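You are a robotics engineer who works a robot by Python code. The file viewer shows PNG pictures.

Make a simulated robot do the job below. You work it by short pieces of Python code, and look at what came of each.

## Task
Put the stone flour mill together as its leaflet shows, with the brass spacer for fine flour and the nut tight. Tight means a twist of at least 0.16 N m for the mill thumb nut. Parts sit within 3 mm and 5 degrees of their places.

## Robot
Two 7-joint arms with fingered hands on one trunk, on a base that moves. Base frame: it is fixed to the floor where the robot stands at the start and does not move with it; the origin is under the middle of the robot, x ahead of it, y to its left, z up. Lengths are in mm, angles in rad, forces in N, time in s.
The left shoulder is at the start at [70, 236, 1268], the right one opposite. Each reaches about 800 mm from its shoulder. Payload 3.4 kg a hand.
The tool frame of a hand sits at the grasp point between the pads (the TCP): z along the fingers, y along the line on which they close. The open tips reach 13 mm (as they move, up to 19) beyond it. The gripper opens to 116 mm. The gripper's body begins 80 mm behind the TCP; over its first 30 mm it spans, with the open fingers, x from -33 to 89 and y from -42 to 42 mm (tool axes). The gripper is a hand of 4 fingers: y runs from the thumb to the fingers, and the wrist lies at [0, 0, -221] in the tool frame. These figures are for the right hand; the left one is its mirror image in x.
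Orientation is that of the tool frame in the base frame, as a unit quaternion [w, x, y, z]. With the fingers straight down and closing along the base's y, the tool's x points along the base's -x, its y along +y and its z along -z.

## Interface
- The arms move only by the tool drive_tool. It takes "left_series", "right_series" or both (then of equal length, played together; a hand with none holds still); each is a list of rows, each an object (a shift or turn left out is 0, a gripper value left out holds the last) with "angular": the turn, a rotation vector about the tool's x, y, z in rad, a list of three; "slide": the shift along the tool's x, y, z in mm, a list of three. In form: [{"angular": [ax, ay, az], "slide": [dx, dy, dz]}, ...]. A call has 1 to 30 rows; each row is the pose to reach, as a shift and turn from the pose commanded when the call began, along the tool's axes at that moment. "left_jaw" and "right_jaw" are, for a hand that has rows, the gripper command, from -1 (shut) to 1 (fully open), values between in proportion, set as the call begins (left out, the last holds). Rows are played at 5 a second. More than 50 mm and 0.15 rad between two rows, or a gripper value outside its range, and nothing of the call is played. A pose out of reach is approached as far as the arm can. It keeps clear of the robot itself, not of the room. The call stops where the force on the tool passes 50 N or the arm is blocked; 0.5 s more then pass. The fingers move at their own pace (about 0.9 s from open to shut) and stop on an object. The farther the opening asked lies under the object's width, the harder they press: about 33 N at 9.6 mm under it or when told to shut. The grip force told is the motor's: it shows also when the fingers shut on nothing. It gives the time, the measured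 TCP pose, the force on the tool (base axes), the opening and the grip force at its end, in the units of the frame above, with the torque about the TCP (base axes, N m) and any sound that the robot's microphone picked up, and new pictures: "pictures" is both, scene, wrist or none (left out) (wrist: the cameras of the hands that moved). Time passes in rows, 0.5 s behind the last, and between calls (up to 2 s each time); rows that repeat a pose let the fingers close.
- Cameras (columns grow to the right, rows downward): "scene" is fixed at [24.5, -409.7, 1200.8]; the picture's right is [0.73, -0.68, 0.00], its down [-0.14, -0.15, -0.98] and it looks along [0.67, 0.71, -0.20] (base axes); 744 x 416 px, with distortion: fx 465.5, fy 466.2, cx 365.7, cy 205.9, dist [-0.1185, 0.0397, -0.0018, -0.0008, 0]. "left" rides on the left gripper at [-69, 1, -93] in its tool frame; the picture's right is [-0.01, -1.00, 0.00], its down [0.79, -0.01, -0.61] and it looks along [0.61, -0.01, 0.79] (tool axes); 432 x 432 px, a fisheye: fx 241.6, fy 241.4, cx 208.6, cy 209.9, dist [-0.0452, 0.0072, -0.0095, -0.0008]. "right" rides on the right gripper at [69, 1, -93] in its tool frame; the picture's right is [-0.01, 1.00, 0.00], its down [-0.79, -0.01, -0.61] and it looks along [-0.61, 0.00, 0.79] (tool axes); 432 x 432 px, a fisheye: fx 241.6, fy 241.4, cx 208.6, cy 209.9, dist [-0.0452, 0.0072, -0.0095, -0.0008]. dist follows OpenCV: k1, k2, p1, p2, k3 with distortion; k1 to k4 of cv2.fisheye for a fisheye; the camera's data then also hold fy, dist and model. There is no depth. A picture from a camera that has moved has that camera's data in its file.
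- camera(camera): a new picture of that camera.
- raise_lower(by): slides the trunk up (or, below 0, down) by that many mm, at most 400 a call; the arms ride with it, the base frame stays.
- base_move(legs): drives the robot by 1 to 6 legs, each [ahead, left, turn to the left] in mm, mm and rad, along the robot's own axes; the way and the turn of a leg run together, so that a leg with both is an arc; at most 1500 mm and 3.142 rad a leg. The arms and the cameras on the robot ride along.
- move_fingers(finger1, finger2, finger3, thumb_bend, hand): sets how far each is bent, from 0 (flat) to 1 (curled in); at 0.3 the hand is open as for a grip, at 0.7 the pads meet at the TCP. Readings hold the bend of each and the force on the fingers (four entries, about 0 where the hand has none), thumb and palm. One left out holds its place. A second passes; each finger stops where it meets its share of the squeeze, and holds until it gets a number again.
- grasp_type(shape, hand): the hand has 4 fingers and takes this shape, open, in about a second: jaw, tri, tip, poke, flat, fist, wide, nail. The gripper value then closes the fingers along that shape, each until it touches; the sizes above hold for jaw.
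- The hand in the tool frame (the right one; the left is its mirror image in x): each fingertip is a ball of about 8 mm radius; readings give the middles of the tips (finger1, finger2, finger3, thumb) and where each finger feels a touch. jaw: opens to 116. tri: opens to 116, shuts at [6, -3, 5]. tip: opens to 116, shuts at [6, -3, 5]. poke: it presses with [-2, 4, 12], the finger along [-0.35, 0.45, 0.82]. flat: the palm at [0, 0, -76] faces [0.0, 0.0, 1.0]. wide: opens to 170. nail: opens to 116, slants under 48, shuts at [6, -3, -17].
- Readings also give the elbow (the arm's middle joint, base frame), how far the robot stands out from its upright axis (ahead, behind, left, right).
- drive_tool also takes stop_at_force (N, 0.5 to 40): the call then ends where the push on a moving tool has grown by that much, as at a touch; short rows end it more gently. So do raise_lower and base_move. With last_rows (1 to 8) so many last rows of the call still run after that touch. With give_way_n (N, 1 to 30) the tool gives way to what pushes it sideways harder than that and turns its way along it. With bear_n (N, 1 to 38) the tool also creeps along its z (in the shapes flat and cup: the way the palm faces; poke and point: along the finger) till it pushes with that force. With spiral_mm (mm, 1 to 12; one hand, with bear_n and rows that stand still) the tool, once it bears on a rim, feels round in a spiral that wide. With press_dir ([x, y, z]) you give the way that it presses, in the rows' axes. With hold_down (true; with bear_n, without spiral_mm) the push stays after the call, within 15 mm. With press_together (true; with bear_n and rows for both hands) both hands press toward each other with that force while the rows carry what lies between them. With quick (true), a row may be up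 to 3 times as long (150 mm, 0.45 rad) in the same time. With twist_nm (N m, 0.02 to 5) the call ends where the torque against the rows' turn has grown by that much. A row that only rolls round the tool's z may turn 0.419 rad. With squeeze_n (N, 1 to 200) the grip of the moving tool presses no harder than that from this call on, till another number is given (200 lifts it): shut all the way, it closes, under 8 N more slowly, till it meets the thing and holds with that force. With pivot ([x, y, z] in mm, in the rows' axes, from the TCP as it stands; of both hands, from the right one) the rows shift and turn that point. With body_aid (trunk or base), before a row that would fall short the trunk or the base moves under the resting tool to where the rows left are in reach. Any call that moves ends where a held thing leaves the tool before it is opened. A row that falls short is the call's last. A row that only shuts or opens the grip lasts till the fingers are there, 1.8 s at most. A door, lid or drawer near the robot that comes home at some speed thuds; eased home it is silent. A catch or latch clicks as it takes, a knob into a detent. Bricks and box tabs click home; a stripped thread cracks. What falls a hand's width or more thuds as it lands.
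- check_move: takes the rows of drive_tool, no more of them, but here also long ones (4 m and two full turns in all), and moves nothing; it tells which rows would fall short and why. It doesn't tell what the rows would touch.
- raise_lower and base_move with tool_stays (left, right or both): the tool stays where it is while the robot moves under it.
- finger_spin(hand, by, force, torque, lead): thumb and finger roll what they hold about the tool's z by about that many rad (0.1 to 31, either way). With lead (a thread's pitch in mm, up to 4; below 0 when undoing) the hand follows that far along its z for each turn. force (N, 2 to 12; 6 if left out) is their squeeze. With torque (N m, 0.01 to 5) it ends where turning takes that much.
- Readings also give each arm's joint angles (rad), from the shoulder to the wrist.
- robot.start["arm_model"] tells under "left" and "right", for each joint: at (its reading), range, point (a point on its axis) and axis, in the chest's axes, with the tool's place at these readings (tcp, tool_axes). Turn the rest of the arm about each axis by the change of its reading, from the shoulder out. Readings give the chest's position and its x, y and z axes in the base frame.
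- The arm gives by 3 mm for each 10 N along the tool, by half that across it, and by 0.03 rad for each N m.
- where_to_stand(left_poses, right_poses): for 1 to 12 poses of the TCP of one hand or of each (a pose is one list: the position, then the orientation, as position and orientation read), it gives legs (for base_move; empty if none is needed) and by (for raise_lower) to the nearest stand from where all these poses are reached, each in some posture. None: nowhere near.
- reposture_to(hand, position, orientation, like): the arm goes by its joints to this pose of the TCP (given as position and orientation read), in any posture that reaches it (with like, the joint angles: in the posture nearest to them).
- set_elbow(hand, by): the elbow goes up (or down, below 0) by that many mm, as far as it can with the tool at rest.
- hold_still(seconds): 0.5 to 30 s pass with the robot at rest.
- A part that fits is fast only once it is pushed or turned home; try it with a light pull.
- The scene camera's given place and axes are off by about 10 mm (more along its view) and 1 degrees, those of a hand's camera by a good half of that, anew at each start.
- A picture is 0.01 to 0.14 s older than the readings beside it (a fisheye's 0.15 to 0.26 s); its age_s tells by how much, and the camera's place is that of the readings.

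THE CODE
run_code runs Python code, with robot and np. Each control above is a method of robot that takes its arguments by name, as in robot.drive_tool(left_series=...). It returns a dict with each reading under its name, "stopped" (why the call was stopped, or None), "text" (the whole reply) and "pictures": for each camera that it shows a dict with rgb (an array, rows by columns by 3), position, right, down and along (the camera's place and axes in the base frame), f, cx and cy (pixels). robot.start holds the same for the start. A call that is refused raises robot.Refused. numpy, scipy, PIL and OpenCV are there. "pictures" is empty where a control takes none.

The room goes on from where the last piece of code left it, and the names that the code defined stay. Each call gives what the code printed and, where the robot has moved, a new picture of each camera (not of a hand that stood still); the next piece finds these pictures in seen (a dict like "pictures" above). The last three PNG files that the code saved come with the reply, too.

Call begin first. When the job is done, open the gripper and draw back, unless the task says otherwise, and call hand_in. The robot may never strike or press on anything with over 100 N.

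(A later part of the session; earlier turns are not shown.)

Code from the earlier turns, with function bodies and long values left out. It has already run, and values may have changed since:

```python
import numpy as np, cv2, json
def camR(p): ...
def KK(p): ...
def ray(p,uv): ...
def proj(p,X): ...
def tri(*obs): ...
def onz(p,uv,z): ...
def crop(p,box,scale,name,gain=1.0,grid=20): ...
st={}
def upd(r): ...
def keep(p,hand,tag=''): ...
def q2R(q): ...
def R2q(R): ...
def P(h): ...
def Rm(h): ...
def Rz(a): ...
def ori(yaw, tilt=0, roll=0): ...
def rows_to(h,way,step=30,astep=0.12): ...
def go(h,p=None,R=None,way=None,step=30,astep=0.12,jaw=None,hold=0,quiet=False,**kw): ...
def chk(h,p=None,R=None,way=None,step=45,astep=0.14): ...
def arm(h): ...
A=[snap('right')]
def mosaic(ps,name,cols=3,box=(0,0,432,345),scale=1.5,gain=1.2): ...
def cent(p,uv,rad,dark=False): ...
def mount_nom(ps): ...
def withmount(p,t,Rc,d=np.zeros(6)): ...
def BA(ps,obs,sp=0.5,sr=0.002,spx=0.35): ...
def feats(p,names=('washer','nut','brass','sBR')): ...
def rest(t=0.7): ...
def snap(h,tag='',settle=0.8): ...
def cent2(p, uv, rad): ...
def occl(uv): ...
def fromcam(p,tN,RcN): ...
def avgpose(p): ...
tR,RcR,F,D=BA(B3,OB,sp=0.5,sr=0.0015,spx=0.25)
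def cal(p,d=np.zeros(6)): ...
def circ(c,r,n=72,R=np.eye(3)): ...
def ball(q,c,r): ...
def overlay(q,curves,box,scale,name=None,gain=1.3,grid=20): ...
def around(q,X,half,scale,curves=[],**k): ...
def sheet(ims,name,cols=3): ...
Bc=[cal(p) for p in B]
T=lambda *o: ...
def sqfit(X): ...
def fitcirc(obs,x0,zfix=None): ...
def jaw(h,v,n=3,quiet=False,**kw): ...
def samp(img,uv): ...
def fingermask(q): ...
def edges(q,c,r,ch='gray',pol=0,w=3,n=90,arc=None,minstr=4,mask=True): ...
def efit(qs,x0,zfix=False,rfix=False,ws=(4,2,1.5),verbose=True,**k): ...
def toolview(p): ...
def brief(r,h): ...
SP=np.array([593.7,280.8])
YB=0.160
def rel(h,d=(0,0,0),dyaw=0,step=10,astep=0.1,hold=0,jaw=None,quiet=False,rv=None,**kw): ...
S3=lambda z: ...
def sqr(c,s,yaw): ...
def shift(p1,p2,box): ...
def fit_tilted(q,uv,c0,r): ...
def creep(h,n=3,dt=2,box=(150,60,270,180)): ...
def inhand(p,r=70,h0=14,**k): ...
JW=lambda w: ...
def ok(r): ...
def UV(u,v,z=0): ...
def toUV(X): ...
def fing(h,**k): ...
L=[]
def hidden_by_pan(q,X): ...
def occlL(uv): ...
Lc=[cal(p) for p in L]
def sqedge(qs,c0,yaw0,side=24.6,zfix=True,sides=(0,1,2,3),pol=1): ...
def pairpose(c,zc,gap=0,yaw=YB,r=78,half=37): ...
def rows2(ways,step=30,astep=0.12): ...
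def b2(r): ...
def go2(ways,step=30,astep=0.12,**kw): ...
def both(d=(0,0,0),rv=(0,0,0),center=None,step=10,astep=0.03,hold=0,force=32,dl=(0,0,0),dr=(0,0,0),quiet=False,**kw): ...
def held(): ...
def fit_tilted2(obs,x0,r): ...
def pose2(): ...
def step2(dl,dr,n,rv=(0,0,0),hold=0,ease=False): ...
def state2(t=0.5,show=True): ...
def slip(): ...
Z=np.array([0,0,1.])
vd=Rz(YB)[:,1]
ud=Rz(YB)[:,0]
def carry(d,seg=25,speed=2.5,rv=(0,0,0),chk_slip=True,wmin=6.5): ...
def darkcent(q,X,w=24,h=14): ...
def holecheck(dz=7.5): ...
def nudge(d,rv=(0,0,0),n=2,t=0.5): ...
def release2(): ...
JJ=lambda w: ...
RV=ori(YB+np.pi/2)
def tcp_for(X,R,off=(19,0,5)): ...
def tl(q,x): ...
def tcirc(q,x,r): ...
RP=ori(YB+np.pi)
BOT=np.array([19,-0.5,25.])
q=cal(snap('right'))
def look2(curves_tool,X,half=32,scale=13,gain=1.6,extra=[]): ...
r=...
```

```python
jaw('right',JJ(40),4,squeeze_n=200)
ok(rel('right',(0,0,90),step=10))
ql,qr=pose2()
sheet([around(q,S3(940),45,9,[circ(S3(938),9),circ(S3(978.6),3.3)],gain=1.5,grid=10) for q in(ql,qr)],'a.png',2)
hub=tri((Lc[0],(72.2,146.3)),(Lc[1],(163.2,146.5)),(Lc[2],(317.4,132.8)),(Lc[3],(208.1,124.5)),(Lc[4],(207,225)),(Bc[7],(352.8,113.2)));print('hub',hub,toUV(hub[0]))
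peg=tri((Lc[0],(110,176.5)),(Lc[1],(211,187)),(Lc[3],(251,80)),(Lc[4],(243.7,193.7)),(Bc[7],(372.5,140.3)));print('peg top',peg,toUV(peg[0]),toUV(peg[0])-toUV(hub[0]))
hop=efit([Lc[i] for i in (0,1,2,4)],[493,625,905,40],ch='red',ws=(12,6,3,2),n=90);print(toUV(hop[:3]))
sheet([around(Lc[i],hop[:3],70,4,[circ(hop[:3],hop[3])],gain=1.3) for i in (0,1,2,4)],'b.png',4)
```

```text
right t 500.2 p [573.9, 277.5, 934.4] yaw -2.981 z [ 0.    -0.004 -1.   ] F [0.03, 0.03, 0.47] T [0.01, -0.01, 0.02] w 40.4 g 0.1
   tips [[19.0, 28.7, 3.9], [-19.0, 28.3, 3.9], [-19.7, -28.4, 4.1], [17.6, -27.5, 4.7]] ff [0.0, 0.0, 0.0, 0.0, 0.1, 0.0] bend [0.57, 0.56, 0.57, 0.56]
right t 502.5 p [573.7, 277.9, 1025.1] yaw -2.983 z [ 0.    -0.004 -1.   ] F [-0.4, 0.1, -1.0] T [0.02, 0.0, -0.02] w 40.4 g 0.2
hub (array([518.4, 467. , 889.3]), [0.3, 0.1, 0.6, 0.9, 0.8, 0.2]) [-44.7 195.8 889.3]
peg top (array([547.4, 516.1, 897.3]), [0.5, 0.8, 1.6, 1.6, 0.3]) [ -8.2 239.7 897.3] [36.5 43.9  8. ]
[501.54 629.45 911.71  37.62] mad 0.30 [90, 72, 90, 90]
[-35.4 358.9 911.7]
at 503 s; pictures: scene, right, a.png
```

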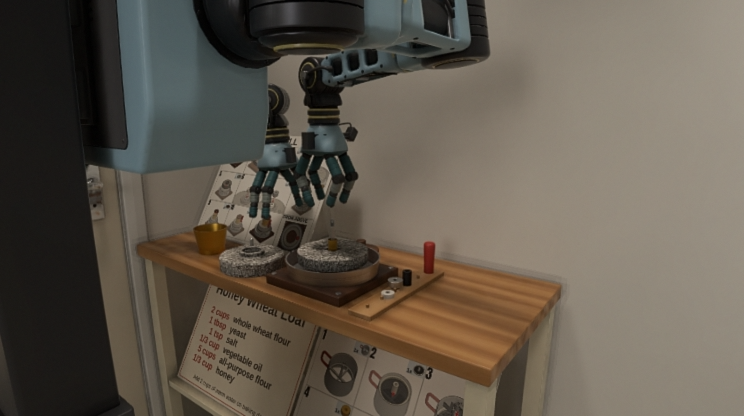

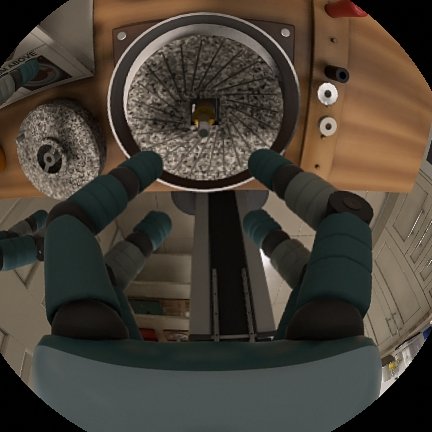

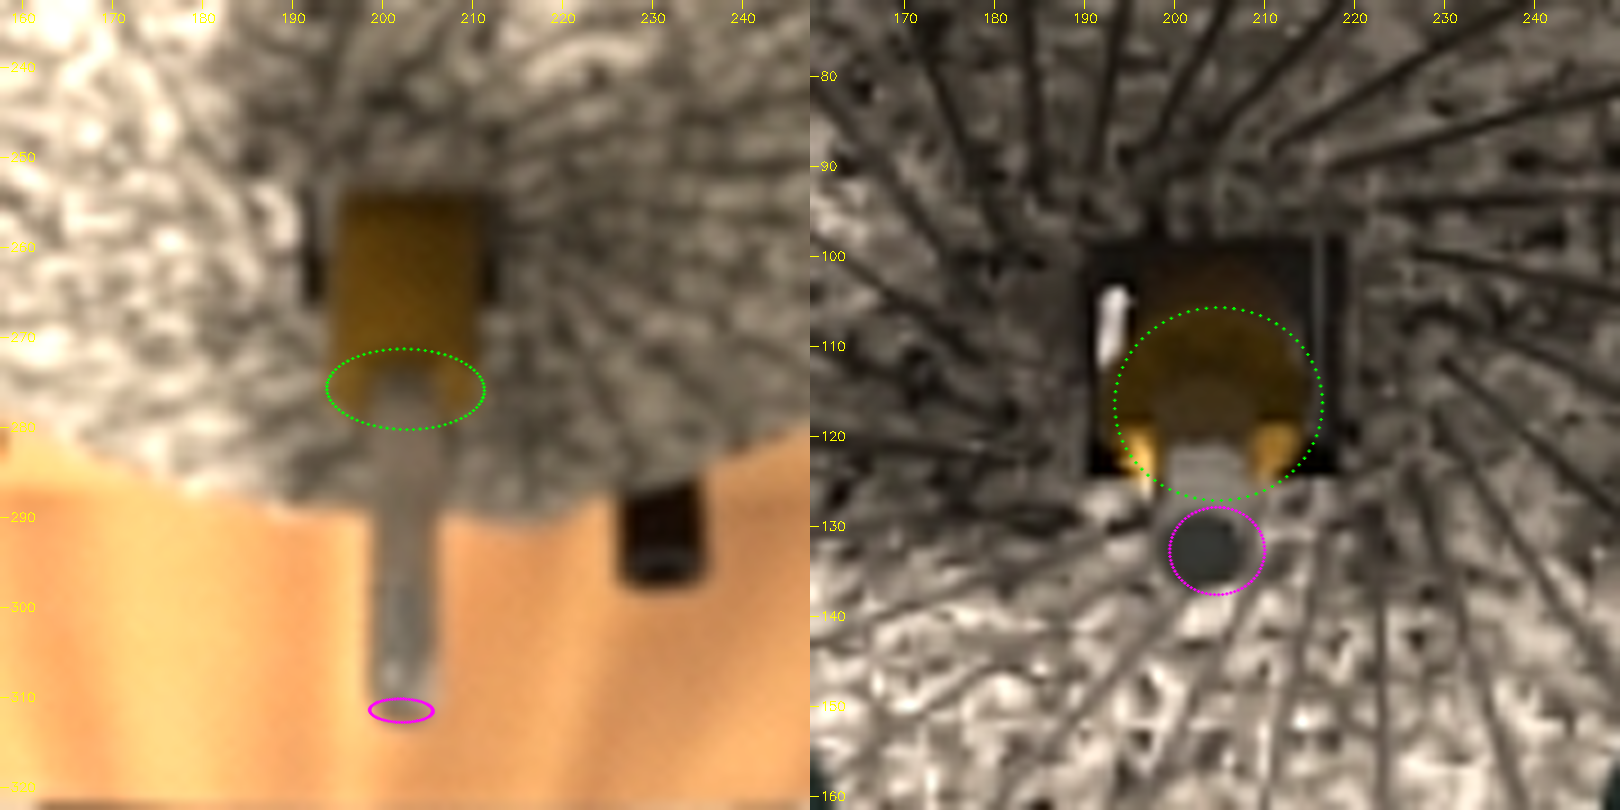

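```python
print('table left',[toUV(onz(Lc[0],uv,849.5)) for uv in [(381,90),(366,180)]])
print('leaflet edge',[toUV(onz(Lc[1],uv,850)) for uv in [(117,209),(200,209),(270,211)]],[toUV(onz(Lc[0],uv,850)) for uv in [(100,195),(200,195),(300,195)]])
print('leaflet TR',toUV(tri((Lc[2],(240,342)),(cal(A[0]),(392,313)))[0]))
crop(L[0],(150,40,432,260),5,'a.png',1.2)
ok(go('right',UV(-20,-60,1040),RV,step=20,jaw=JJ(60)))
RUN=UV(-47,228,878.4)
print(robot.check_move(**rows2([pairpose(RUN,1000,8),pairpose(RUN,864,0),pairpose(RUN,1010,0),pairpose(SP,1010,0),pairpose(SP,930,0)],45))['text'])
```

```text
table left [array([-123.8,  563.9,  849.5]), array([ 13. , 578. , 849.5])]
leaflet edge [array([ 47.3, 121.5, 850. ]), array([ 45.8, 228.2, 850. ]), array([ 47.4, 315.3, 850. ])] [array([ 46.5, 195.2, 850. ]), array([ 46.7, 335.1, 850. ]), array([ 43.8, 470.9, 850. ])]
leaflet TR [ 114.7   87.9 1098.8]
right t 506.4 p [584.6, 216.9, 1040.3] yaw 1.728 z [-0.002  0.001 -1.   ] F [-0.3, 0.4, -0.2] T [0.0, -0.02, -0.01] w 59.3 g 0.0
right hand would fall short: row 7, 8, 9, 10, 11 (row 7: the arm would meet the robot's body; short by 10.0 mm and 0.0 rad; another posture of the arm reaches the last pose; with body_aid the robot looks for a place from which the rows are in reach)
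left fingertips at the last pose, as now bent (base frame): [[513.0, 375.0, 926.0], [519.0, 338.0, 930.0], [648.0, 359.0, 930.0], [643.0, 396.0, 927.0]]
right fingertips at the last pose, as now bent (base frame): [[574.0, 170.0, 927.0], [568.0, 207.0, 929.0], [642.0, 219.0, 930.0], [648.0, 183.0, 927.0]]
at 506 s; pictures: scene, right, a.png
```

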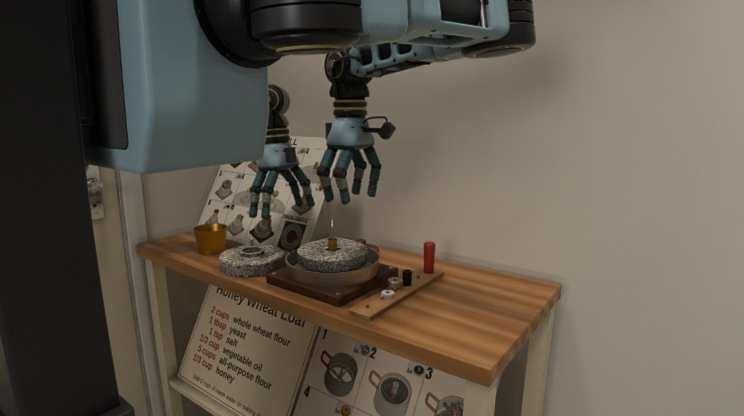

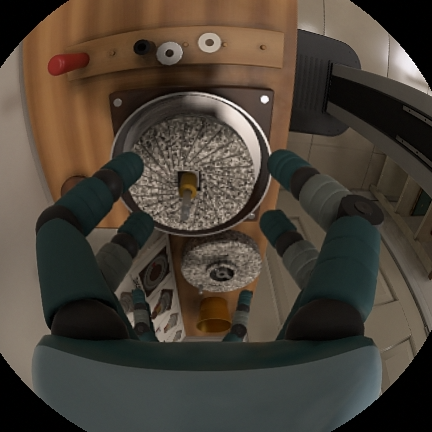

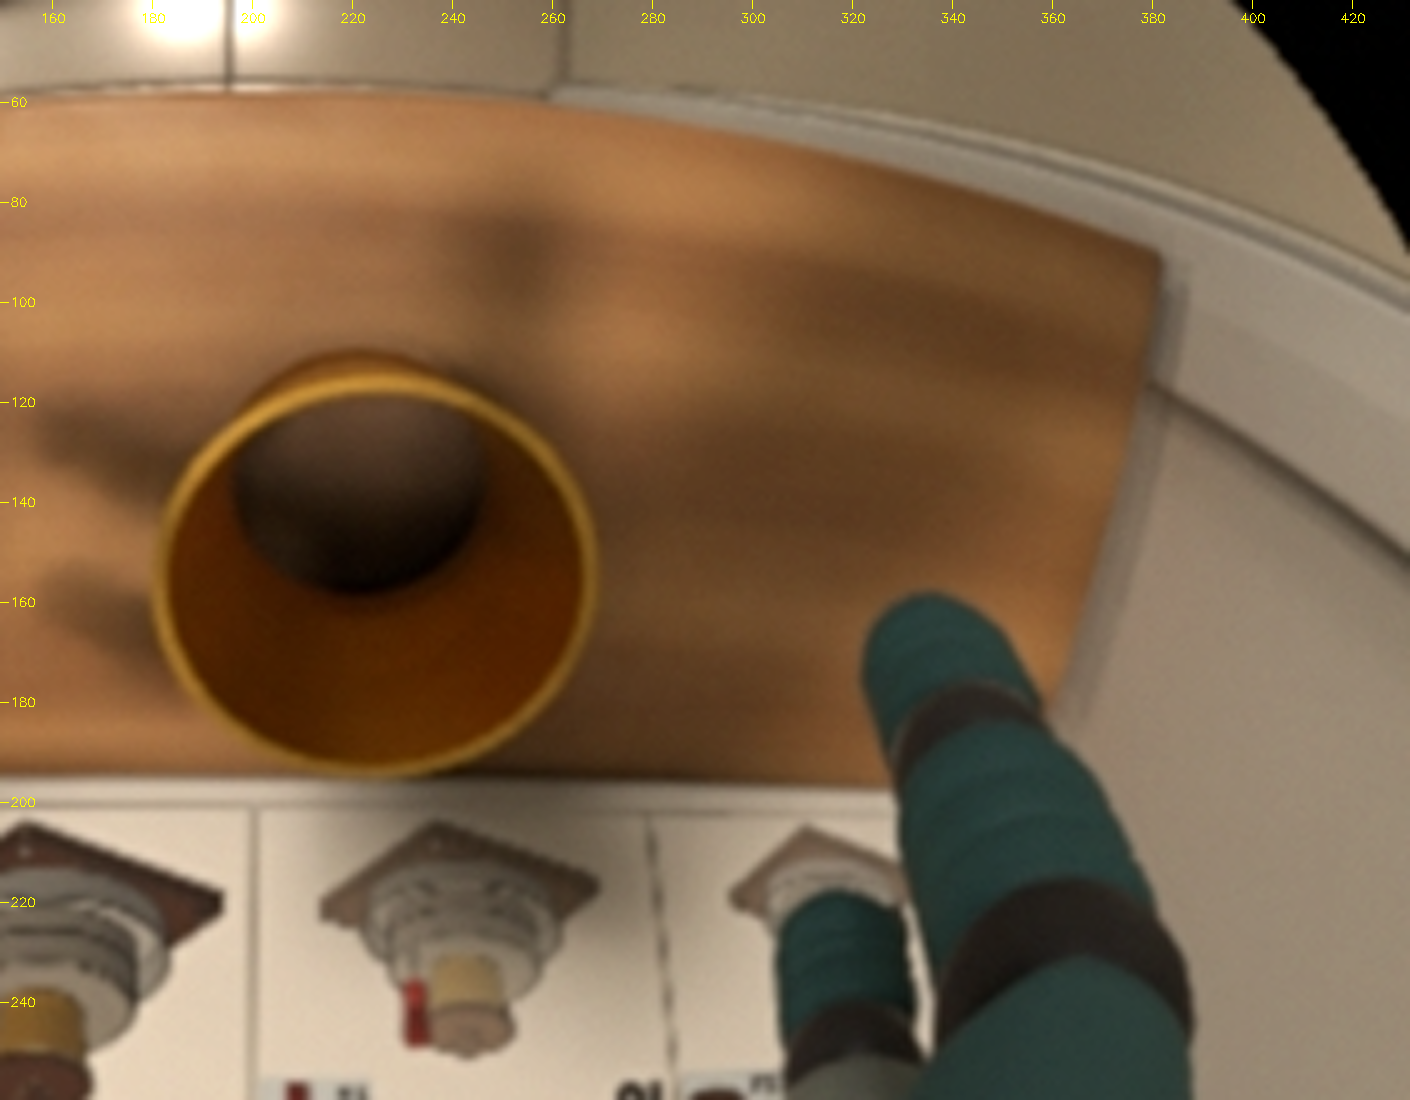

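```python
RVL=ori(YB+np.pi/2)
ok(go('left',way=[(UV(-30,200,1000),RVL),(UV(-35.4,358.9,965),RVL)],step=20));arm('left')
p=snap('left');q=cal(p);print(q['tcp'])
hi=efit([q]+[Lc[i] for i in (0,1,4)],np.r_[hop[:3],37.6],ch='red',pol=1,ws=(3,2,1.5));
ho=efit([q]+[Lc[i] for i in (0,1,4)],np.r_[hi[:3],40],ch='brown',pol=-1,ws=(2,1.5))
around(q,hi[:3],85,6,[circ(hi[:3],hi[3]),circ(ho[:3],ho[3]),circ(np.r_[hi[:2],849.5],29)],name='a.png',gain=1.5)
```

```text
left t 509.6 p [502.4, 630.3, 964.6] yaw 1.729 z [ 0.    -0.003 -1.   ] F [0.5, -0.6, 0.1] T [-0.01, 0.0, -0.06] w 115.1 g 0.1
left [1.712, 1.506, -2.044, 1.873, -1.663, 1.248, 0.401] elbow [213.6, 670.2, 1287.6] chest [173.2, 152.9, 1291.2] out [486.0, 263.0, 570.0, 342.0]
[502.57447826 630.27910463 964.22703829]
[501.48 629.38 912.22  37.61] mad 0.29 [71, 90, 71, 90]
[501.57 629.49 912.23  37.5 ] mad 0.26 [79, 78, 69, 90]
at 510 s; pictures: scene, left, a.png
```

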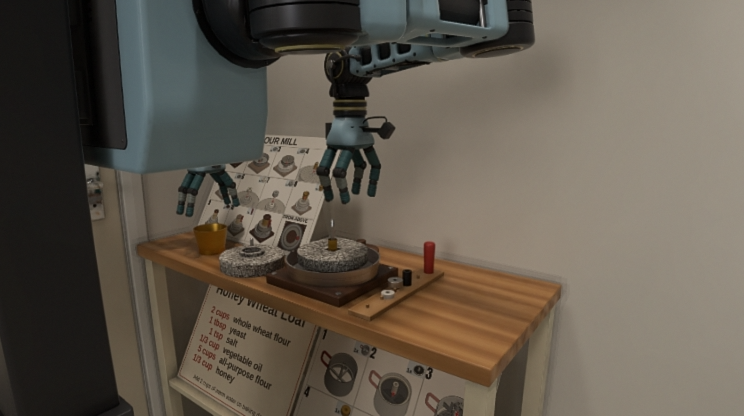

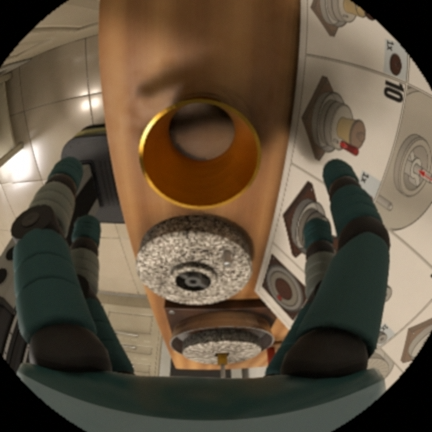

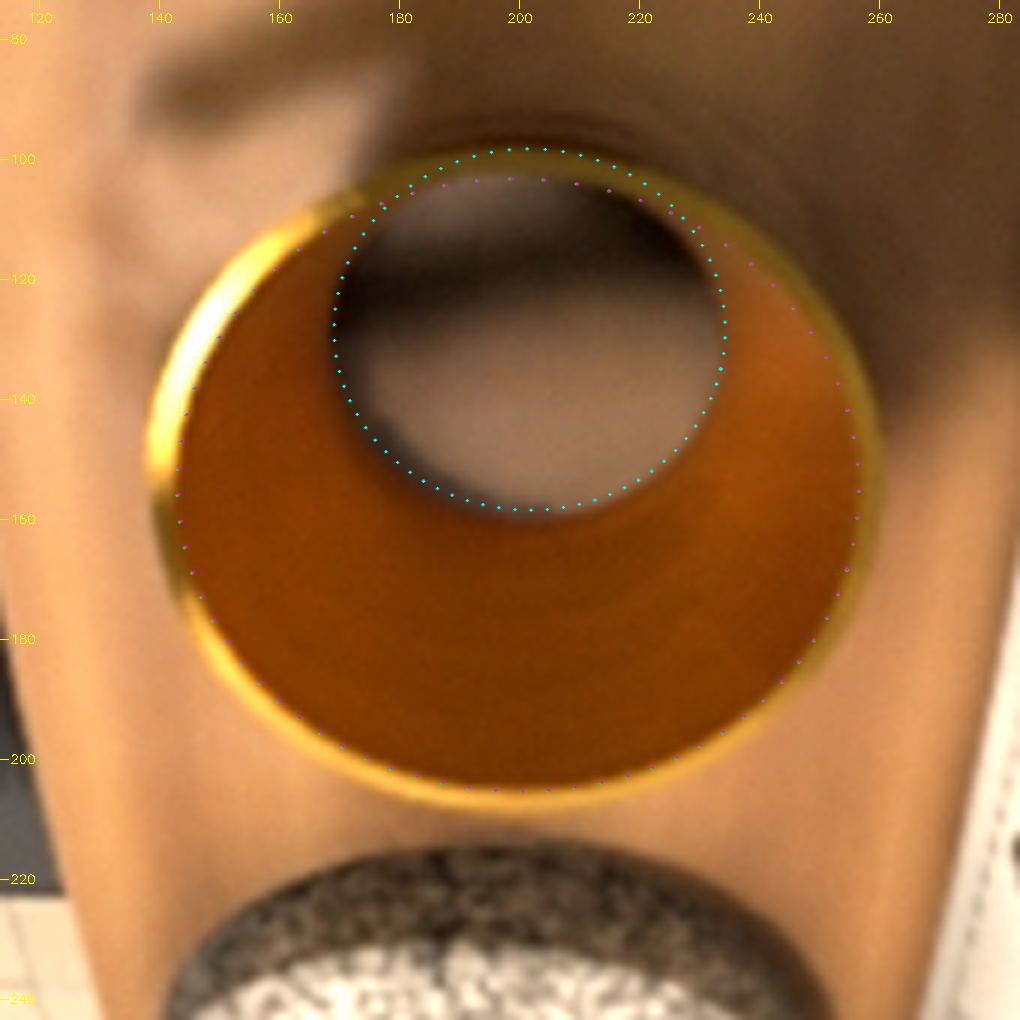

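```python
HOP=np.r_[hi[:2],912.2]
ok(rel('left',np.r_[HOP[:2],903]-q['tcp'],step=5,jaw=JJ(96),stop_at_force=4))
jaw('left',-1,8,squeeze_n=12);print(st.get('left_touch'))
ok(rel('left',(0,0,8),step=3));brief(rest(0.6),'left')
ok(rel('left',40*vd,step=6));arm('left')
rel('left',(0,0,-12),step=1.5,stop_at_force=3)
jaw('left',JJ(96),4,squeeze_n=200)
ok(rel('left',(0,0,70),step=12))
p=snap('left');q=cal(p)
hi=efit([q],np.r_[HOP[:2]+40*vd[:2],912.2,37.6],zfix=True,ch='red',pol=1,ws=(4,2,1.5));HOP=hi[:3].copy();print(toUV(HOP))
```

```text
left t 513.5 p [503.3, 628.4, 903.7] yaw 1.729 z [-0.001 -0.002 -1.   ] F [-0.5, -0.4, -0.5] T [0.0, 0.0, -0.04] w 96.2 g 0.0
left t 516.7 p [502.1, 629.1, 903.7] yaw 1.729 z [-0.001 -0.002 -1.   ] F [0.09, 0.08, 0.01] T [0.01, 0.04, -0.01] w 61.2 g 12.2
   tips [[-20.0, 40.7, 5.6], [18.7, 40.8, 4.7], [19.3, -37.7, 5.0], [-19.4, -38.8, 3.6]] ff [10.9, 11.1, 10.5, 0.1, 11.7, 0.0] bend [0.48, 0.48, 0.5, 0.49]
[[-15.5, 36.5, 1.6], [17.0, 35.9, 1.7], [16.2, -33.0, 4.2], [-16.6, -32.6, 3.8]]
left t 517.7 p [502.1, 629.3, 911.5] yaw 1.729 z [-0.001 -0.002 -1.   ] F [-0.1, 0.2, -0.8] T [0.01, 0.0, 0.03] w 61.2 g 11.9
left t 518.3 p [502.2, 629.3, 911.6] yaw 1.732 z [-0.001 -0.002 -1.   ] F [0.67, -0.24, -0.92] T [0.0, 0.01, 0.01] w 61.2 g 12.3
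left t 520.0 p [494.7, 668.6, 911.1] yaw 1.729 z [ 0.002 -0.001 -1.   ] F [0.1, 0.7, -1.3] T [0.0, 0.0, 0.02] w 61.2 g 12.0
left [1.576, 1.466, -2.065, 1.703, -1.641, 1.084, 0.276] elbow [224.7, 669.2, 1281.0] chest [173.3, 153.3, 1291.2] out [486.0, 263.0, 565.0, 341.0]
left t 522.3 p [495.4, 668.1, 902.9] yaw 1.729 z [ 0. -0. -1.] F [-1.0, -0.8, 0.0] T [-0.01, 0.02, 0.01] w 61.3 g 11.9
   >> stopped in row 8 (left hand): the force on the tool changed by as much as was asked; the commanded pose now lies on the row's line, as far along as the tool got
left t 524.0 p [495.1, 667.8, 902.9] yaw 1.729 z [ 0. -0. -1.] F [-0.24, -0.29, 0.1] T [0.03, 0.01, -0.01] w 97.3 g 0.0
   tips [[-19.3, 55.8, 4.8], [19.1, 56.1, 4.8], [19.7, -55.6, 5.1], [-19.2, -56.4, 5.4]] ff [0.0, 0.0, 0.1, 0.1, 0.0, 0.0] bend [0.37, 0.37, 0.37, 0.37]
left t 525.7 p [496.2, 668.6, 972.8] yaw 1.729 z [ 0.003  0.    -1.   ] F [-0.2, -0.8, -0.8] T [0.01, 0.02, -0.01] w 97.3 g 0.0
[495.05 669.21 912.2   37.67] mad 0.18 [79]
[-35.5 399.2 912.2]
at 526 s; pictures: scene, left
```

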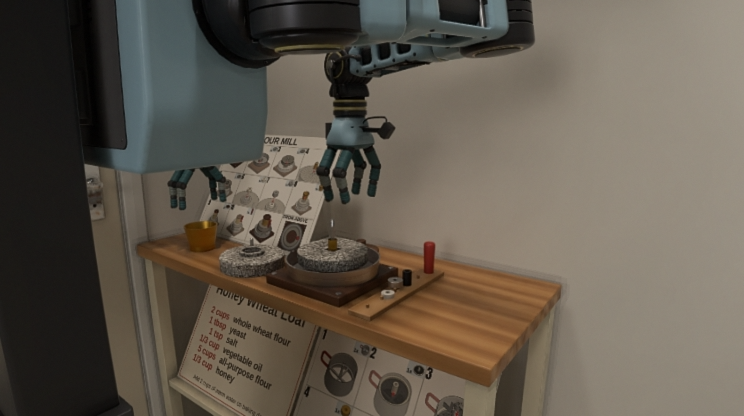

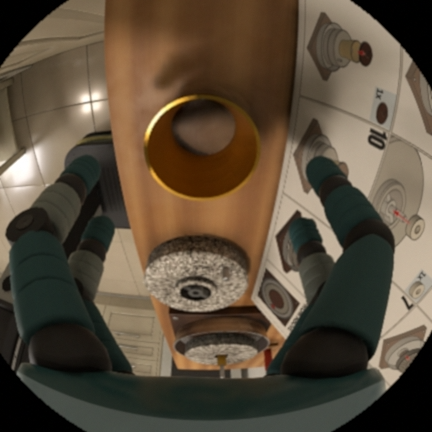

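```python
RPL=ori(YB+np.pi)
ok(go('left',way=[(UV(-45,300,1000),ori(YB+2.3)),(UV(-44.7,195.8,990),RPL)],step=20));arm('left')
upd(robot.grasp_type(shape='wide',hand='left'))
ok(go('left',UV(-44.7,195.8,925),RPL,jaw=JW(156)))
p=snap('left');q=cal(p);print(q['tcp'],st['left_fingertips'])
c=efit([q],np.r_[hub[0][:2],878.4,70],zfix=True,ch='brown',pol=1,n=180,ws=(4,2))
ok(rel('left',np.r_[c[:2],868]-q['tcp'],step=4,stop_at_force=4))
jaw('left',JW(124),5)
if st['left_finger_force']>20:
    rel('left',UV(-50,229,0)-np.r_[c[:2],-2.5],step=3)
jaw('left',JW(156),3)
rel('left',(0,0,70),step=10)
p=snap('left');q=cal(p)
c=efit([q],np.r_[UV(-50,227)[:2],878.4,70],zfix=True,ch='brown',pol=1,n=180,ws=(8,4,2));print(toUV(c[:3]))
```

```text
left t 530.0 p [518.8, 467.8, 990.8] yaw -2.979 z [ 0.    -0.004 -1.   ] F [1.2, -1.4, -0.1] T [0.0, -0.03, -0.05] w 97.3 g 0.0
left [1.552, 1.237, -1.817, 2.155, -1.726, 1.349, 2.531] elbow [287.1, 659.2, 1283.4] chest [173.4, 152.6, 1291.2] out [486.0, 263.0, 554.0, 341.0]
left t 532.1 p [516.9, 465.9, 924.1] yaw -2.981 z [ 0.002  0.    -1.   ] F [0.0, -0.1, 0.1] T [-0.01, -0.04, 0.0] w 155.9 g 0.0
[517.188475   466.17357409 924.13247364] [[-18.5, 87.6, -8.3], [19.0, 85.4, -7.6], [19.1, -85.0, -7.7], [-17.7, -86.5, -8.0]]
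[517.3  467.55 878.4   70.26] mad 0.29 [152]
left t 536.6 p [516.3, 467.8, 867.1] yaw -2.983 z [ 0.004  0.    -1.   ] F [-0.5, 0.0, -0.3] T [0.01, -0.03, 0.0] w 156.2 g 0.1
left t 538.3 p [517.5, 468.7, 869.9] yaw -2.981 z [ 0.004  0.    -1.   ] F [-0.22, 0.93, 3.59] T [-0.02, -0.04, 0.05] w 136.4 g 33.2
   tips [[-18.4, 76.1, -0.7], [18.8, 75.1, -1.2], [18.9, -73.4, -0.4], [-19.2, -72.1, 0.1]] ff [32.8, 32.8, 31.8, 0.0, 35.6, 0.0] bend [0.2, 0.21, 0.22, 0.32]
left t 541.1 p [509.3, 494.7, 871.5] yaw -2.981 z [ 0.006 -0.005 -1.   ] F [1.6, -5.4, 4.8] T [-0.22, -0.1, 0.02] w 136.3 g 33.1
left t 543.7 p [509.6, 494.9, 871.8] yaw -2.979 z [ 0.007 -0.007 -1.   ] F [-0.09, -0.52, -0.45] T [0.0, 0.02, 0.01] w 157.7 g 0.0
   tips [[-19.0, 87.1, -8.1], [19.3, 86.3, -8.1], [18.8, -85.6, -8.4], [-18.7, -87.2, -7.6]] ff [0.0, 0.1, 0.1, 0.1, 0.0, 0.0] bend [0.07, 0.08, 0.08, 0.19]
left t 545.6 p [508.1, 497.6, 941.1] yaw -2.983 z [ 0.004  0.004 -1.   ] F [0.6, 0.2, 0.1] T [-0.03, 0.0, -0.01] w 157.6 g 0.2
[510.73 493.47 878.4   70.86] mad 0.32 [166]
[-48.  223.2 878.4]
at 546 s; pictures: scene, left
```

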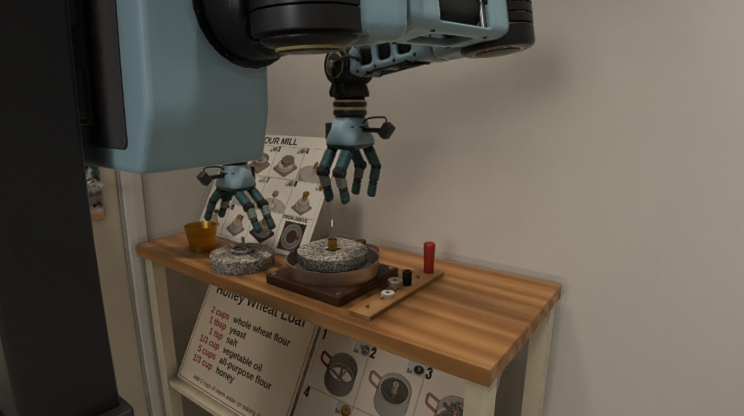

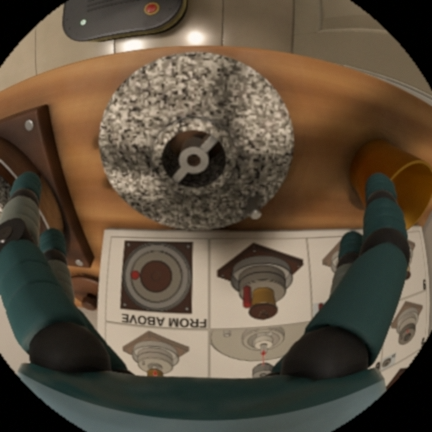

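```python
upd(robot.grasp_type(shape='jaw',hand='left'))
ok(go('left',way=[(UV(-48,224,1000),RPL),(UV(-20,200,1060),RVL)],step=20))
RUN=c[:3].copy()
r=upd(robot.base_move(legs=[[-10,10,0.26]]));b2(r);print(st['robot x, y, heading'],st['stands out']);arm('left');arm('right')
print(toUV(P('left')),toUV(P('right')))
print(robot.check_move(**rows2([pairpose(RUN,1020,8),pairpose(RUN,864,0),pairpose(RUN,1010,0),pairpose(SP,1010,0),pairpose(SP,930,0)],45))['text'])
```

```text
left t 551.3 p [542.3, 476.5, 1059.9] yaw 1.729 z [ 0.    -0.003 -1.   ] F [-0.8, 0.1, 0.1] T [0.01, 0.02, -0.02] w 116.0 g 0.1
left t 553.0 p [433.4, 568.7, 1060.4] yaw 1.994 z [-0.    -0.004 -1.   ] F [0.9, 0.5, 0.8] T [-0.01, 0.03, -0.02] w 116.0 g 0.0
   >> 
right t 553.0 p [540.4, 329.2, 1040.1] yaw 1.989 z [-0.001 -0.002 -1.   ] F [0.8, -0.4, 0.0] T [0.01, 0.0, -0.01] w 59.3 g 0.0
   >> 
[158.2, 160.1, 0.403] [489.0, 263.0, 550.0, 341.0]
left [1.543, 1.216, -1.569, 2.087, -1.592, 1.553, 0.894] elbow [147.6, 675.7, 1288.4] chest [160.0, 161.0, 1291.4] out [489.0, 263.0, 550.0, 341.0]
right [1.632, 0.283, -1.721, 1.703, -1.532, 1.431, 1.395] elbow [582.6, 27.6, 1302.9] chest [160.0, 161.0, 1291.4] out [489.0, 263.0, 550.0, 341.0]
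[-112.4  309.8 1060.4] [ -44.9   56.3 1040.1]
every row is in reach
left fingertips at the last pose, as now bent (base frame): [[511.0, 375.0, 924.0], [518.0, 338.0, 929.0], [648.0, 359.0, 929.0], [643.0, 395.0, 925.0]]
right fingertips at the last pose, as now bent (base frame): [[575.0, 170.0, 927.0], [569.0, 207.0, 930.0], [643.0, 219.0, 931.0], [649.0, 183.0, 927.0]]
at 553 s; pictures: scene, right, left
```

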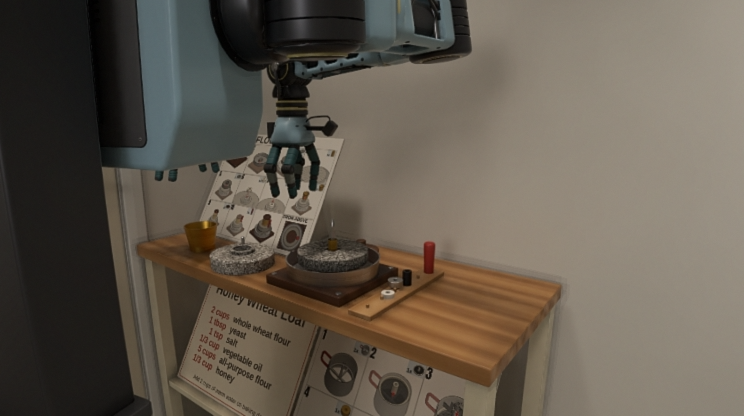

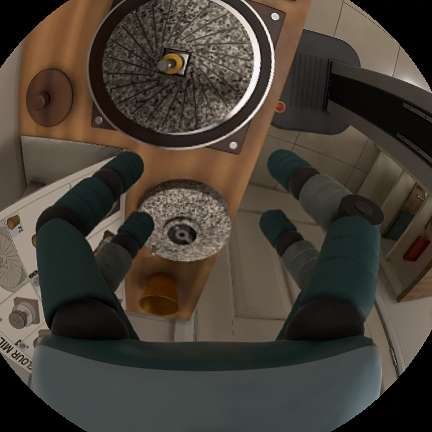

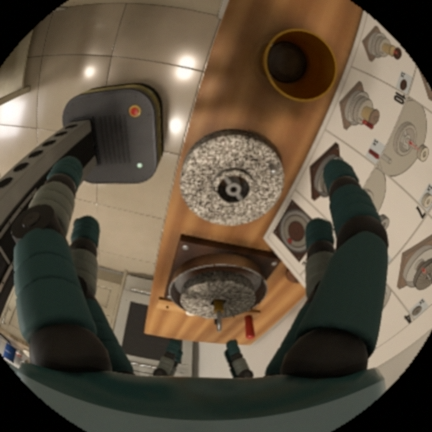

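```python
def regis(q,names=('sFL','sFR','sBL','sBR')):
    for n in names:
        uv=proj(q,F[n])
        if occl(uv) or hidden_by_pan(q,F[n]) or np.hypot(*(uv-[208,210]))>205: continue
        c_=cent2(q,uv,7.5*241/np.linalg.norm(F[n]-q['position']))
        if c_ is not None: print('  ',q['hand'],n,(Rz(-YB)@(onz(q,c_,F[n][2])-F[n])).round(1)[:2])
ql,qr=pose2();regis(ql);regis(qr)
for h in('left','right'):
    fing(h,finger1=0.1,thumb_bend=0.1,finger2=0.5,finger3=0.5)
rest(1);print(st['left_fingertips'],st['right_fingertips'])
ok(go2([pairpose(RUN,1020,6)],step=20))
ok(go2([pairpose(RUN,935,5)],step=15))
arm('left');arm('right')
ql,qr=pose2();regis(ql);regis(qr)
sheet([overlay(q,[circ(RUN,70),circ(RUN+[0,0,11],4.5),circ(RUN+[0,0,11],10.5)],(120,170,300,320),5,gain=1.4) for q in(ql,qr)],'a.png',2)
```

```text
left sFL [-1.3  2.3]
   left sBL [-0.1  0.5]
   right sFL [-0.7  0.7]
   right sBL [-0.8  1. ]
None tips [[-19.0, 83.7, -5.1], [18.8, 38.3, 5.1], [19.0, -37.5, 5.1], [-18.6, -83.9, -4.9]] bend [0.1, 0.49, 0.49, 0.15] ff [0.0, 0.0, 0.1, 0.0, 0.1, 0.0]
None tips [[19.9, 71.5, -0.2], [-19.6, 36.2, 5.1], [-18.9, -37.1, 3.7], [18.0, -84.1, -5.1]] bend [0.25, 0.5, 0.5, 0.06] ff [0.0, 0.1, 0.0, 0.1, 0.0, 0.0]
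[[-19.0, 83.7, -5.1], [18.8, 37.0, 5.4], [19.0, -37.1, 5.2], [-18.6, -83.9, -4.9]] [[19.1, 84.1, -4.8], [-19.6, 36.2, 5.1], [-18.9, -37.1, 3.7], [18.0, -84.1, -5.1]]
left t 558.8 p [495.0, 585.4, 1022.8] yaw 1.731 z [ 0.016 -0.092 -0.996] F [-0.3, 0.3, 1.1] T [0.01, 0.03, 0.03] w 152.5 g 0.1
   >> 
right t 558.8 p [524.7, 400.7, 1023.1] yaw 1.730 z [-0.019  0.095 -0.995] F [-0.8, -0.1, -0.4] T [0.0, 0.03, 0.02] w 153.1 g 0.0
   >> 
left t 560.5 p [495.9, 585.9, 936.5] yaw 1.732 z [ 0.014 -0.098 -0.995] F [-0.7, -0.5, 0.1] T [0.01, -0.03, 0.01] w 152.5 g 0.1
   >> 
right t 560.5 p [525.3, 402.1, 938.8] yaw 1.732 z [-0.014  0.101 -0.995] F [-0.8, 0.5, -0.5] T [-0.02, 0.01, 0.0] w 153.1 g 0.1
   >> 
left [1.302, 0.988, -1.627, 1.658, -1.655, 1.262, 0.433] elbow [206.7, 666.0, 1245.6] chest [161.3, 161.3, 1291.6] out [576.0, 263.0, 516.0, 295.0]
right [1.426, 0.054, -1.815, 1.407, -1.688, 1.196, 1.625] elbow [560.0, 86.3, 1245.2] chest [161.3, 161.3, 1291.6] out [576.0, 263.0, 516.0, 295.0]
   left sFL [-0.8  3.1]
   left sBL [-2.4  4.4]
   right sFL [-0.4  0.7]
at 561 s; pictures: scene, right, left, a.png
```

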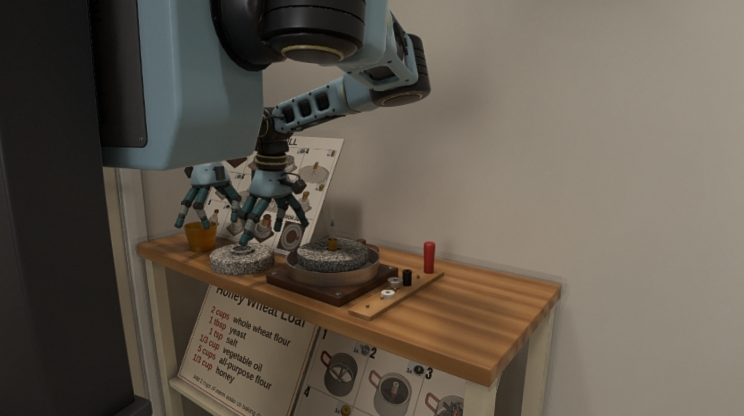

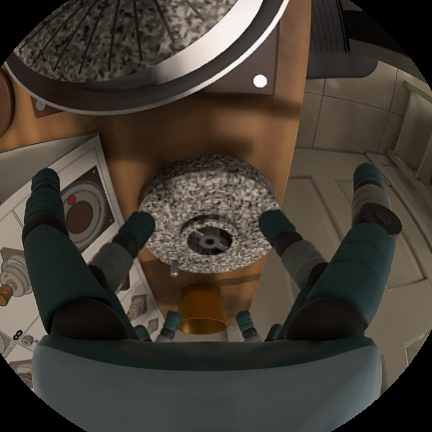

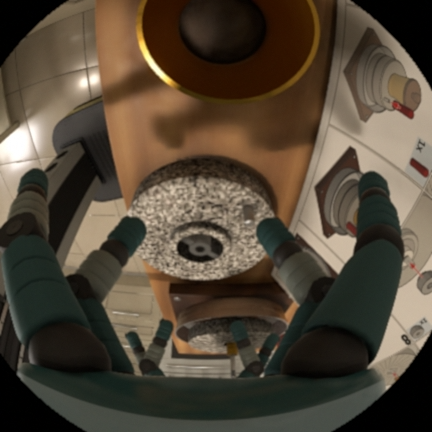

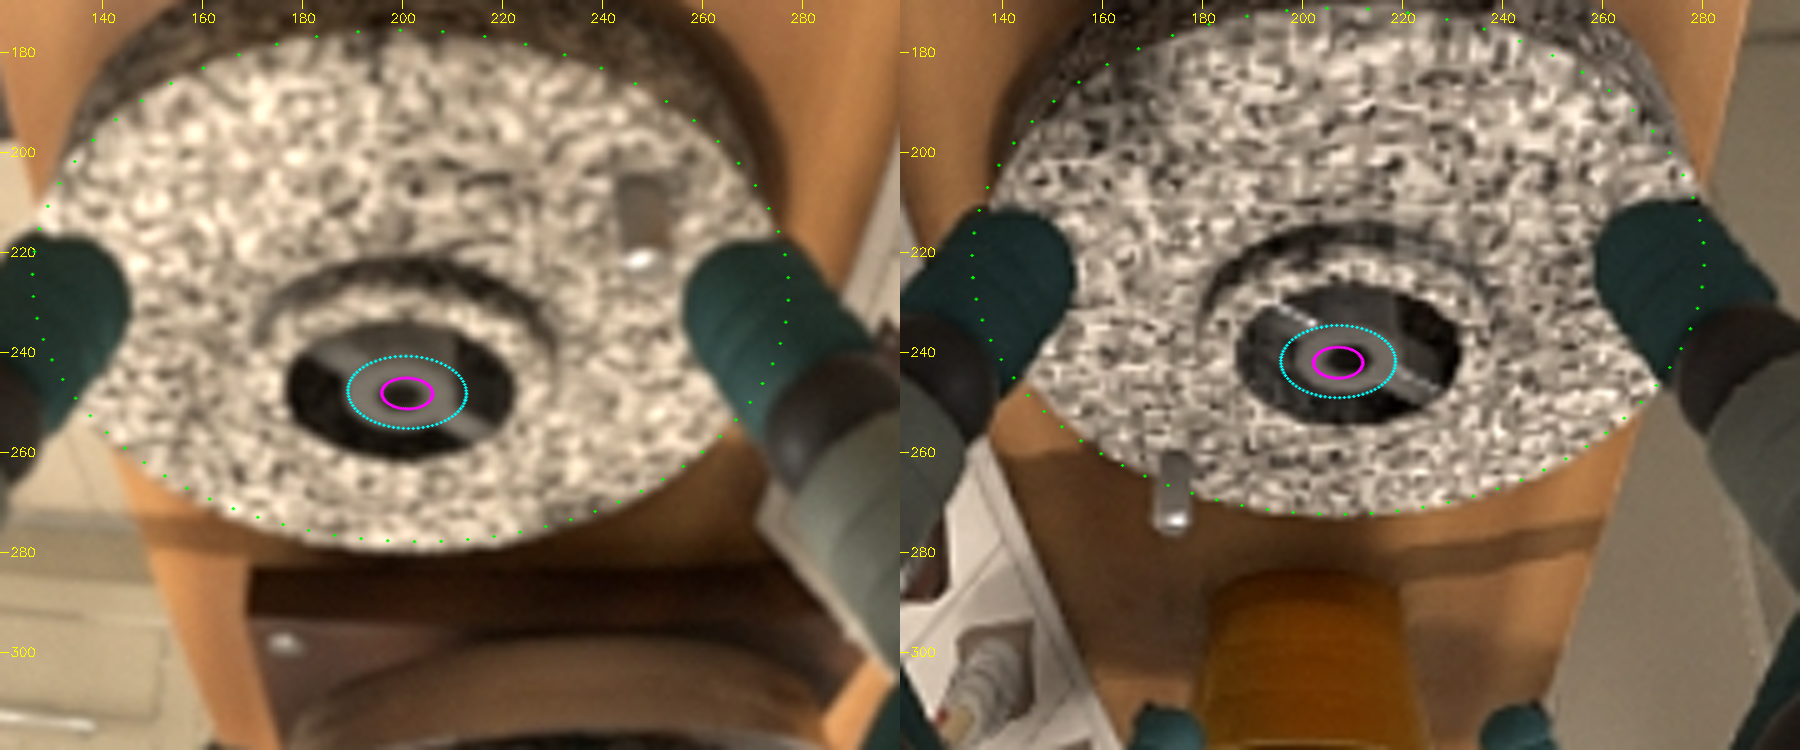

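```python
RUN=RUN+(-0.4*ud)
ok(go2([pairpose(RUN,868,4)],step=4,stop_at_force=4))
ql,qr=pose2()
RC={h:v[1] for h,v in pairpose(RUN,862,0).items()}
tg=pairpose(RUN,862.5,1.5)
step2(tg['left'][0]-ql['tcp'],tg['right'][0]-qr['tcp'],4)
ql,qr=pose2();el=ql['tcp']-tg['left'][0];er=qr['tcp']-tg['right'][0];print(el,er)
for i in range(9):
    sq,_=state2()
    if sq>32:break
    e=min(3,(35-sq)/2/2.2)
    if i==0: step2(-e*vd-0.6*el,e*vd-0.6*er,2)
    else: step2(-e*vd,e*vd,2)
print(st.get('left_touch'),st.get('right_touch'))
```

```text
left t 565.2 p [495.7, 583.7, 871.1] yaw 1.732 z [ 0.014 -0.098 -0.995] F [-0.1, 0.0, 0.2] T [-0.01, 0.04, -0.02] w 152.5 g 0.0
   >> 
right t 565.2 p [524.4, 402.1, 871.5] yaw 1.732 z [-0.012  0.1   -0.995] F [0.4, 0.0, 1.0] T [0.02, 0.0, -0.01] w 153.1 g 0.0
   >> 
[ 0.55920318 -0.36769273  1.74640273] [ 0.32716413  0.23222293 -0.4748615 ]
t 568.0 mid [-48.1 223.1 865.5] d [  0.7 177.5   1. ] sq -0.0 net [-0.3 -0.  -0.1] Fz -0.2 0.0 ff [0.1, 0.0] [0.0, 0.0] Tz 0.04 -0.03
t 569.6 mid [-48.8 223.5 864.8] d [  0.5 174.4  -0.9] sq 1.5 net [-1.8  0.1 -1. ] Fz -0.9 -0.1 ff [2.9, 0.1] [0.3, 0.7] Tz -0.13 -0.01
t 571.2 mid [-48.7 222.2 864.2] d [  1.9 170.1  -0.5] sq 4.9 net [-1.4 -1.2  0.3] Fz 0.0 0.3 ff [4.2, 1.3] [3.4, 2.4] Tz -0.12 0.08
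t 572.6 mid [-49.2 223.  865.4] d [  0.5 168.3   0.9] sq 11.6 net [-2.9 -1.8  2.7] Fz 1.6 1.0 ff [9.6, 5.3] [8.5, 5.5] Tz -0.17 0.09
t 574.2 mid [-48.5 223.2 864.6] d [ -0.5 166.1   0.7] sq 18.6 net [-1.5 -2.9  0.7] Fz 0.0 0.6 ff [12.2, 7.4] [12.1, 8.2] Tz -0.2 0.2
t 575.6 mid [-49.  223.6 866. ] d [ -1.4 164.2   1.7] sq 26.9 net [-2.8 -2.7  7.1] Fz 2.9 4.3 ff [15.3, 13.1] [17.7, 11.2] Tz -0.1 0.3
t 576.7 mid [-49.  223.6 866. ] d [ -1.3 164.    1.7] sq 30.0 net [-3.8 -2.8  5.4] Fz 1.3 4.1 ff [16.7, 14.3] [19.7, 12.5] Tz -0.14 0.25
t 577.7 mid [-49.  223.6 866. ] d [ -1.6 163.7   1.7] sq 34.2 net [-4.3 -3.7  5.5] Fz 1.4 4.1 ff [18.5, 15.9] [22.6, 14.2] Tz -0.13 0.33
[None, [21.7, 37.1, 5.6], [23.1, -36.2, 4.6], None] [None, [-23.1, 36.0, 5.8], [-23.1, -36.0, 4.4], None]
at 578 s; pictures: scene, right, left
```

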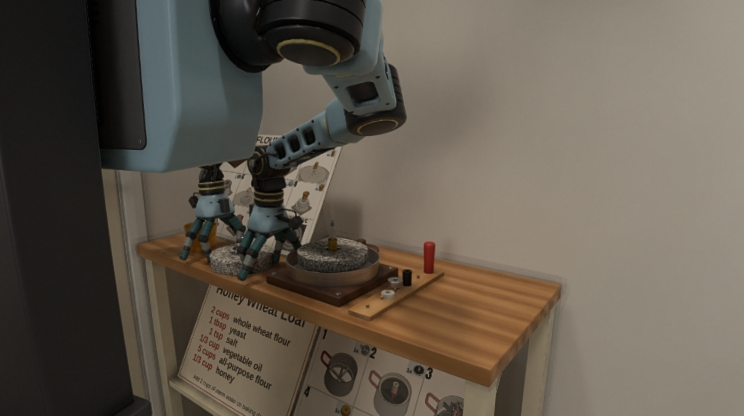

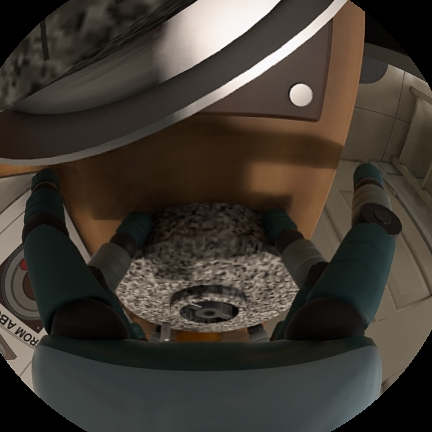

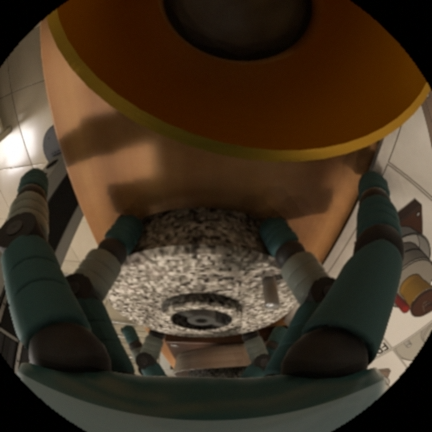

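```python
DZ0=0.3;SQ=34
box=(170,250,250,326)
step2(11*Z,11*Z,5);state2(0.8)
pl0=snap('left',settle=0);pr0=snap('right',settle=0)
carry(10*vd-8*ud+3*Z,speed=2);carry(-10*vd+8*ud+3*Z,speed=2)
rest(3);state2();slip()
```

```text
t 579.9 mid [-47.  224.6 872.7] d [ -1.5 163.3   2. ] sq 33.1 net [  0.4   0.1 -11.2] Fz -5.2 -6.1 ff [18.5, 15.7] [20.1, 13.9] Tz -0.1 0.23
t 581.6 mid [-54.9 235.3 875.8] d [  0.  163.3   3.3] sq 33.7 net [ 0.7  1.6 -9.7] Fz -4.8 -4.9 ff [18.9, 16.4] [20.7, 14.1] Tz -0.06 0.25
      slip px [ 0.16 -0.07] [-0.23 -0.37] tips [38.0, -40.8] [38.3, -39.4]
t 584.2 mid [-47.9 224.7 878.8] d [  0.7 164.6  -0.3] sq 31.4 net [ -1.5  -0.7 -11.6] Fz -5.3 -6.3 ff [18.4, 15.0] [19.1, 13.9] Tz -0.13 0.17
      slip px [ 0.23 -0.09] [-0.81 -0.56] tips [38.0, -40.8] [38.3, -39.4]
t 588.3 mid [-47.9 224.7 878.7] d [  0.8 164.6   0. ] sq 32.1 net [  0.2  -0.2 -10.8] Fz -5.2 -5.6 ff [18.6, 15.1] [19.0, 14.3] Tz -0.13 0.15
      slip px [ 0.23 -0.07] [-0.77 -0.59] tips [38.0, -40.8] [38.3, -39.4]
at 588 s; pictures: scene, right, left
```

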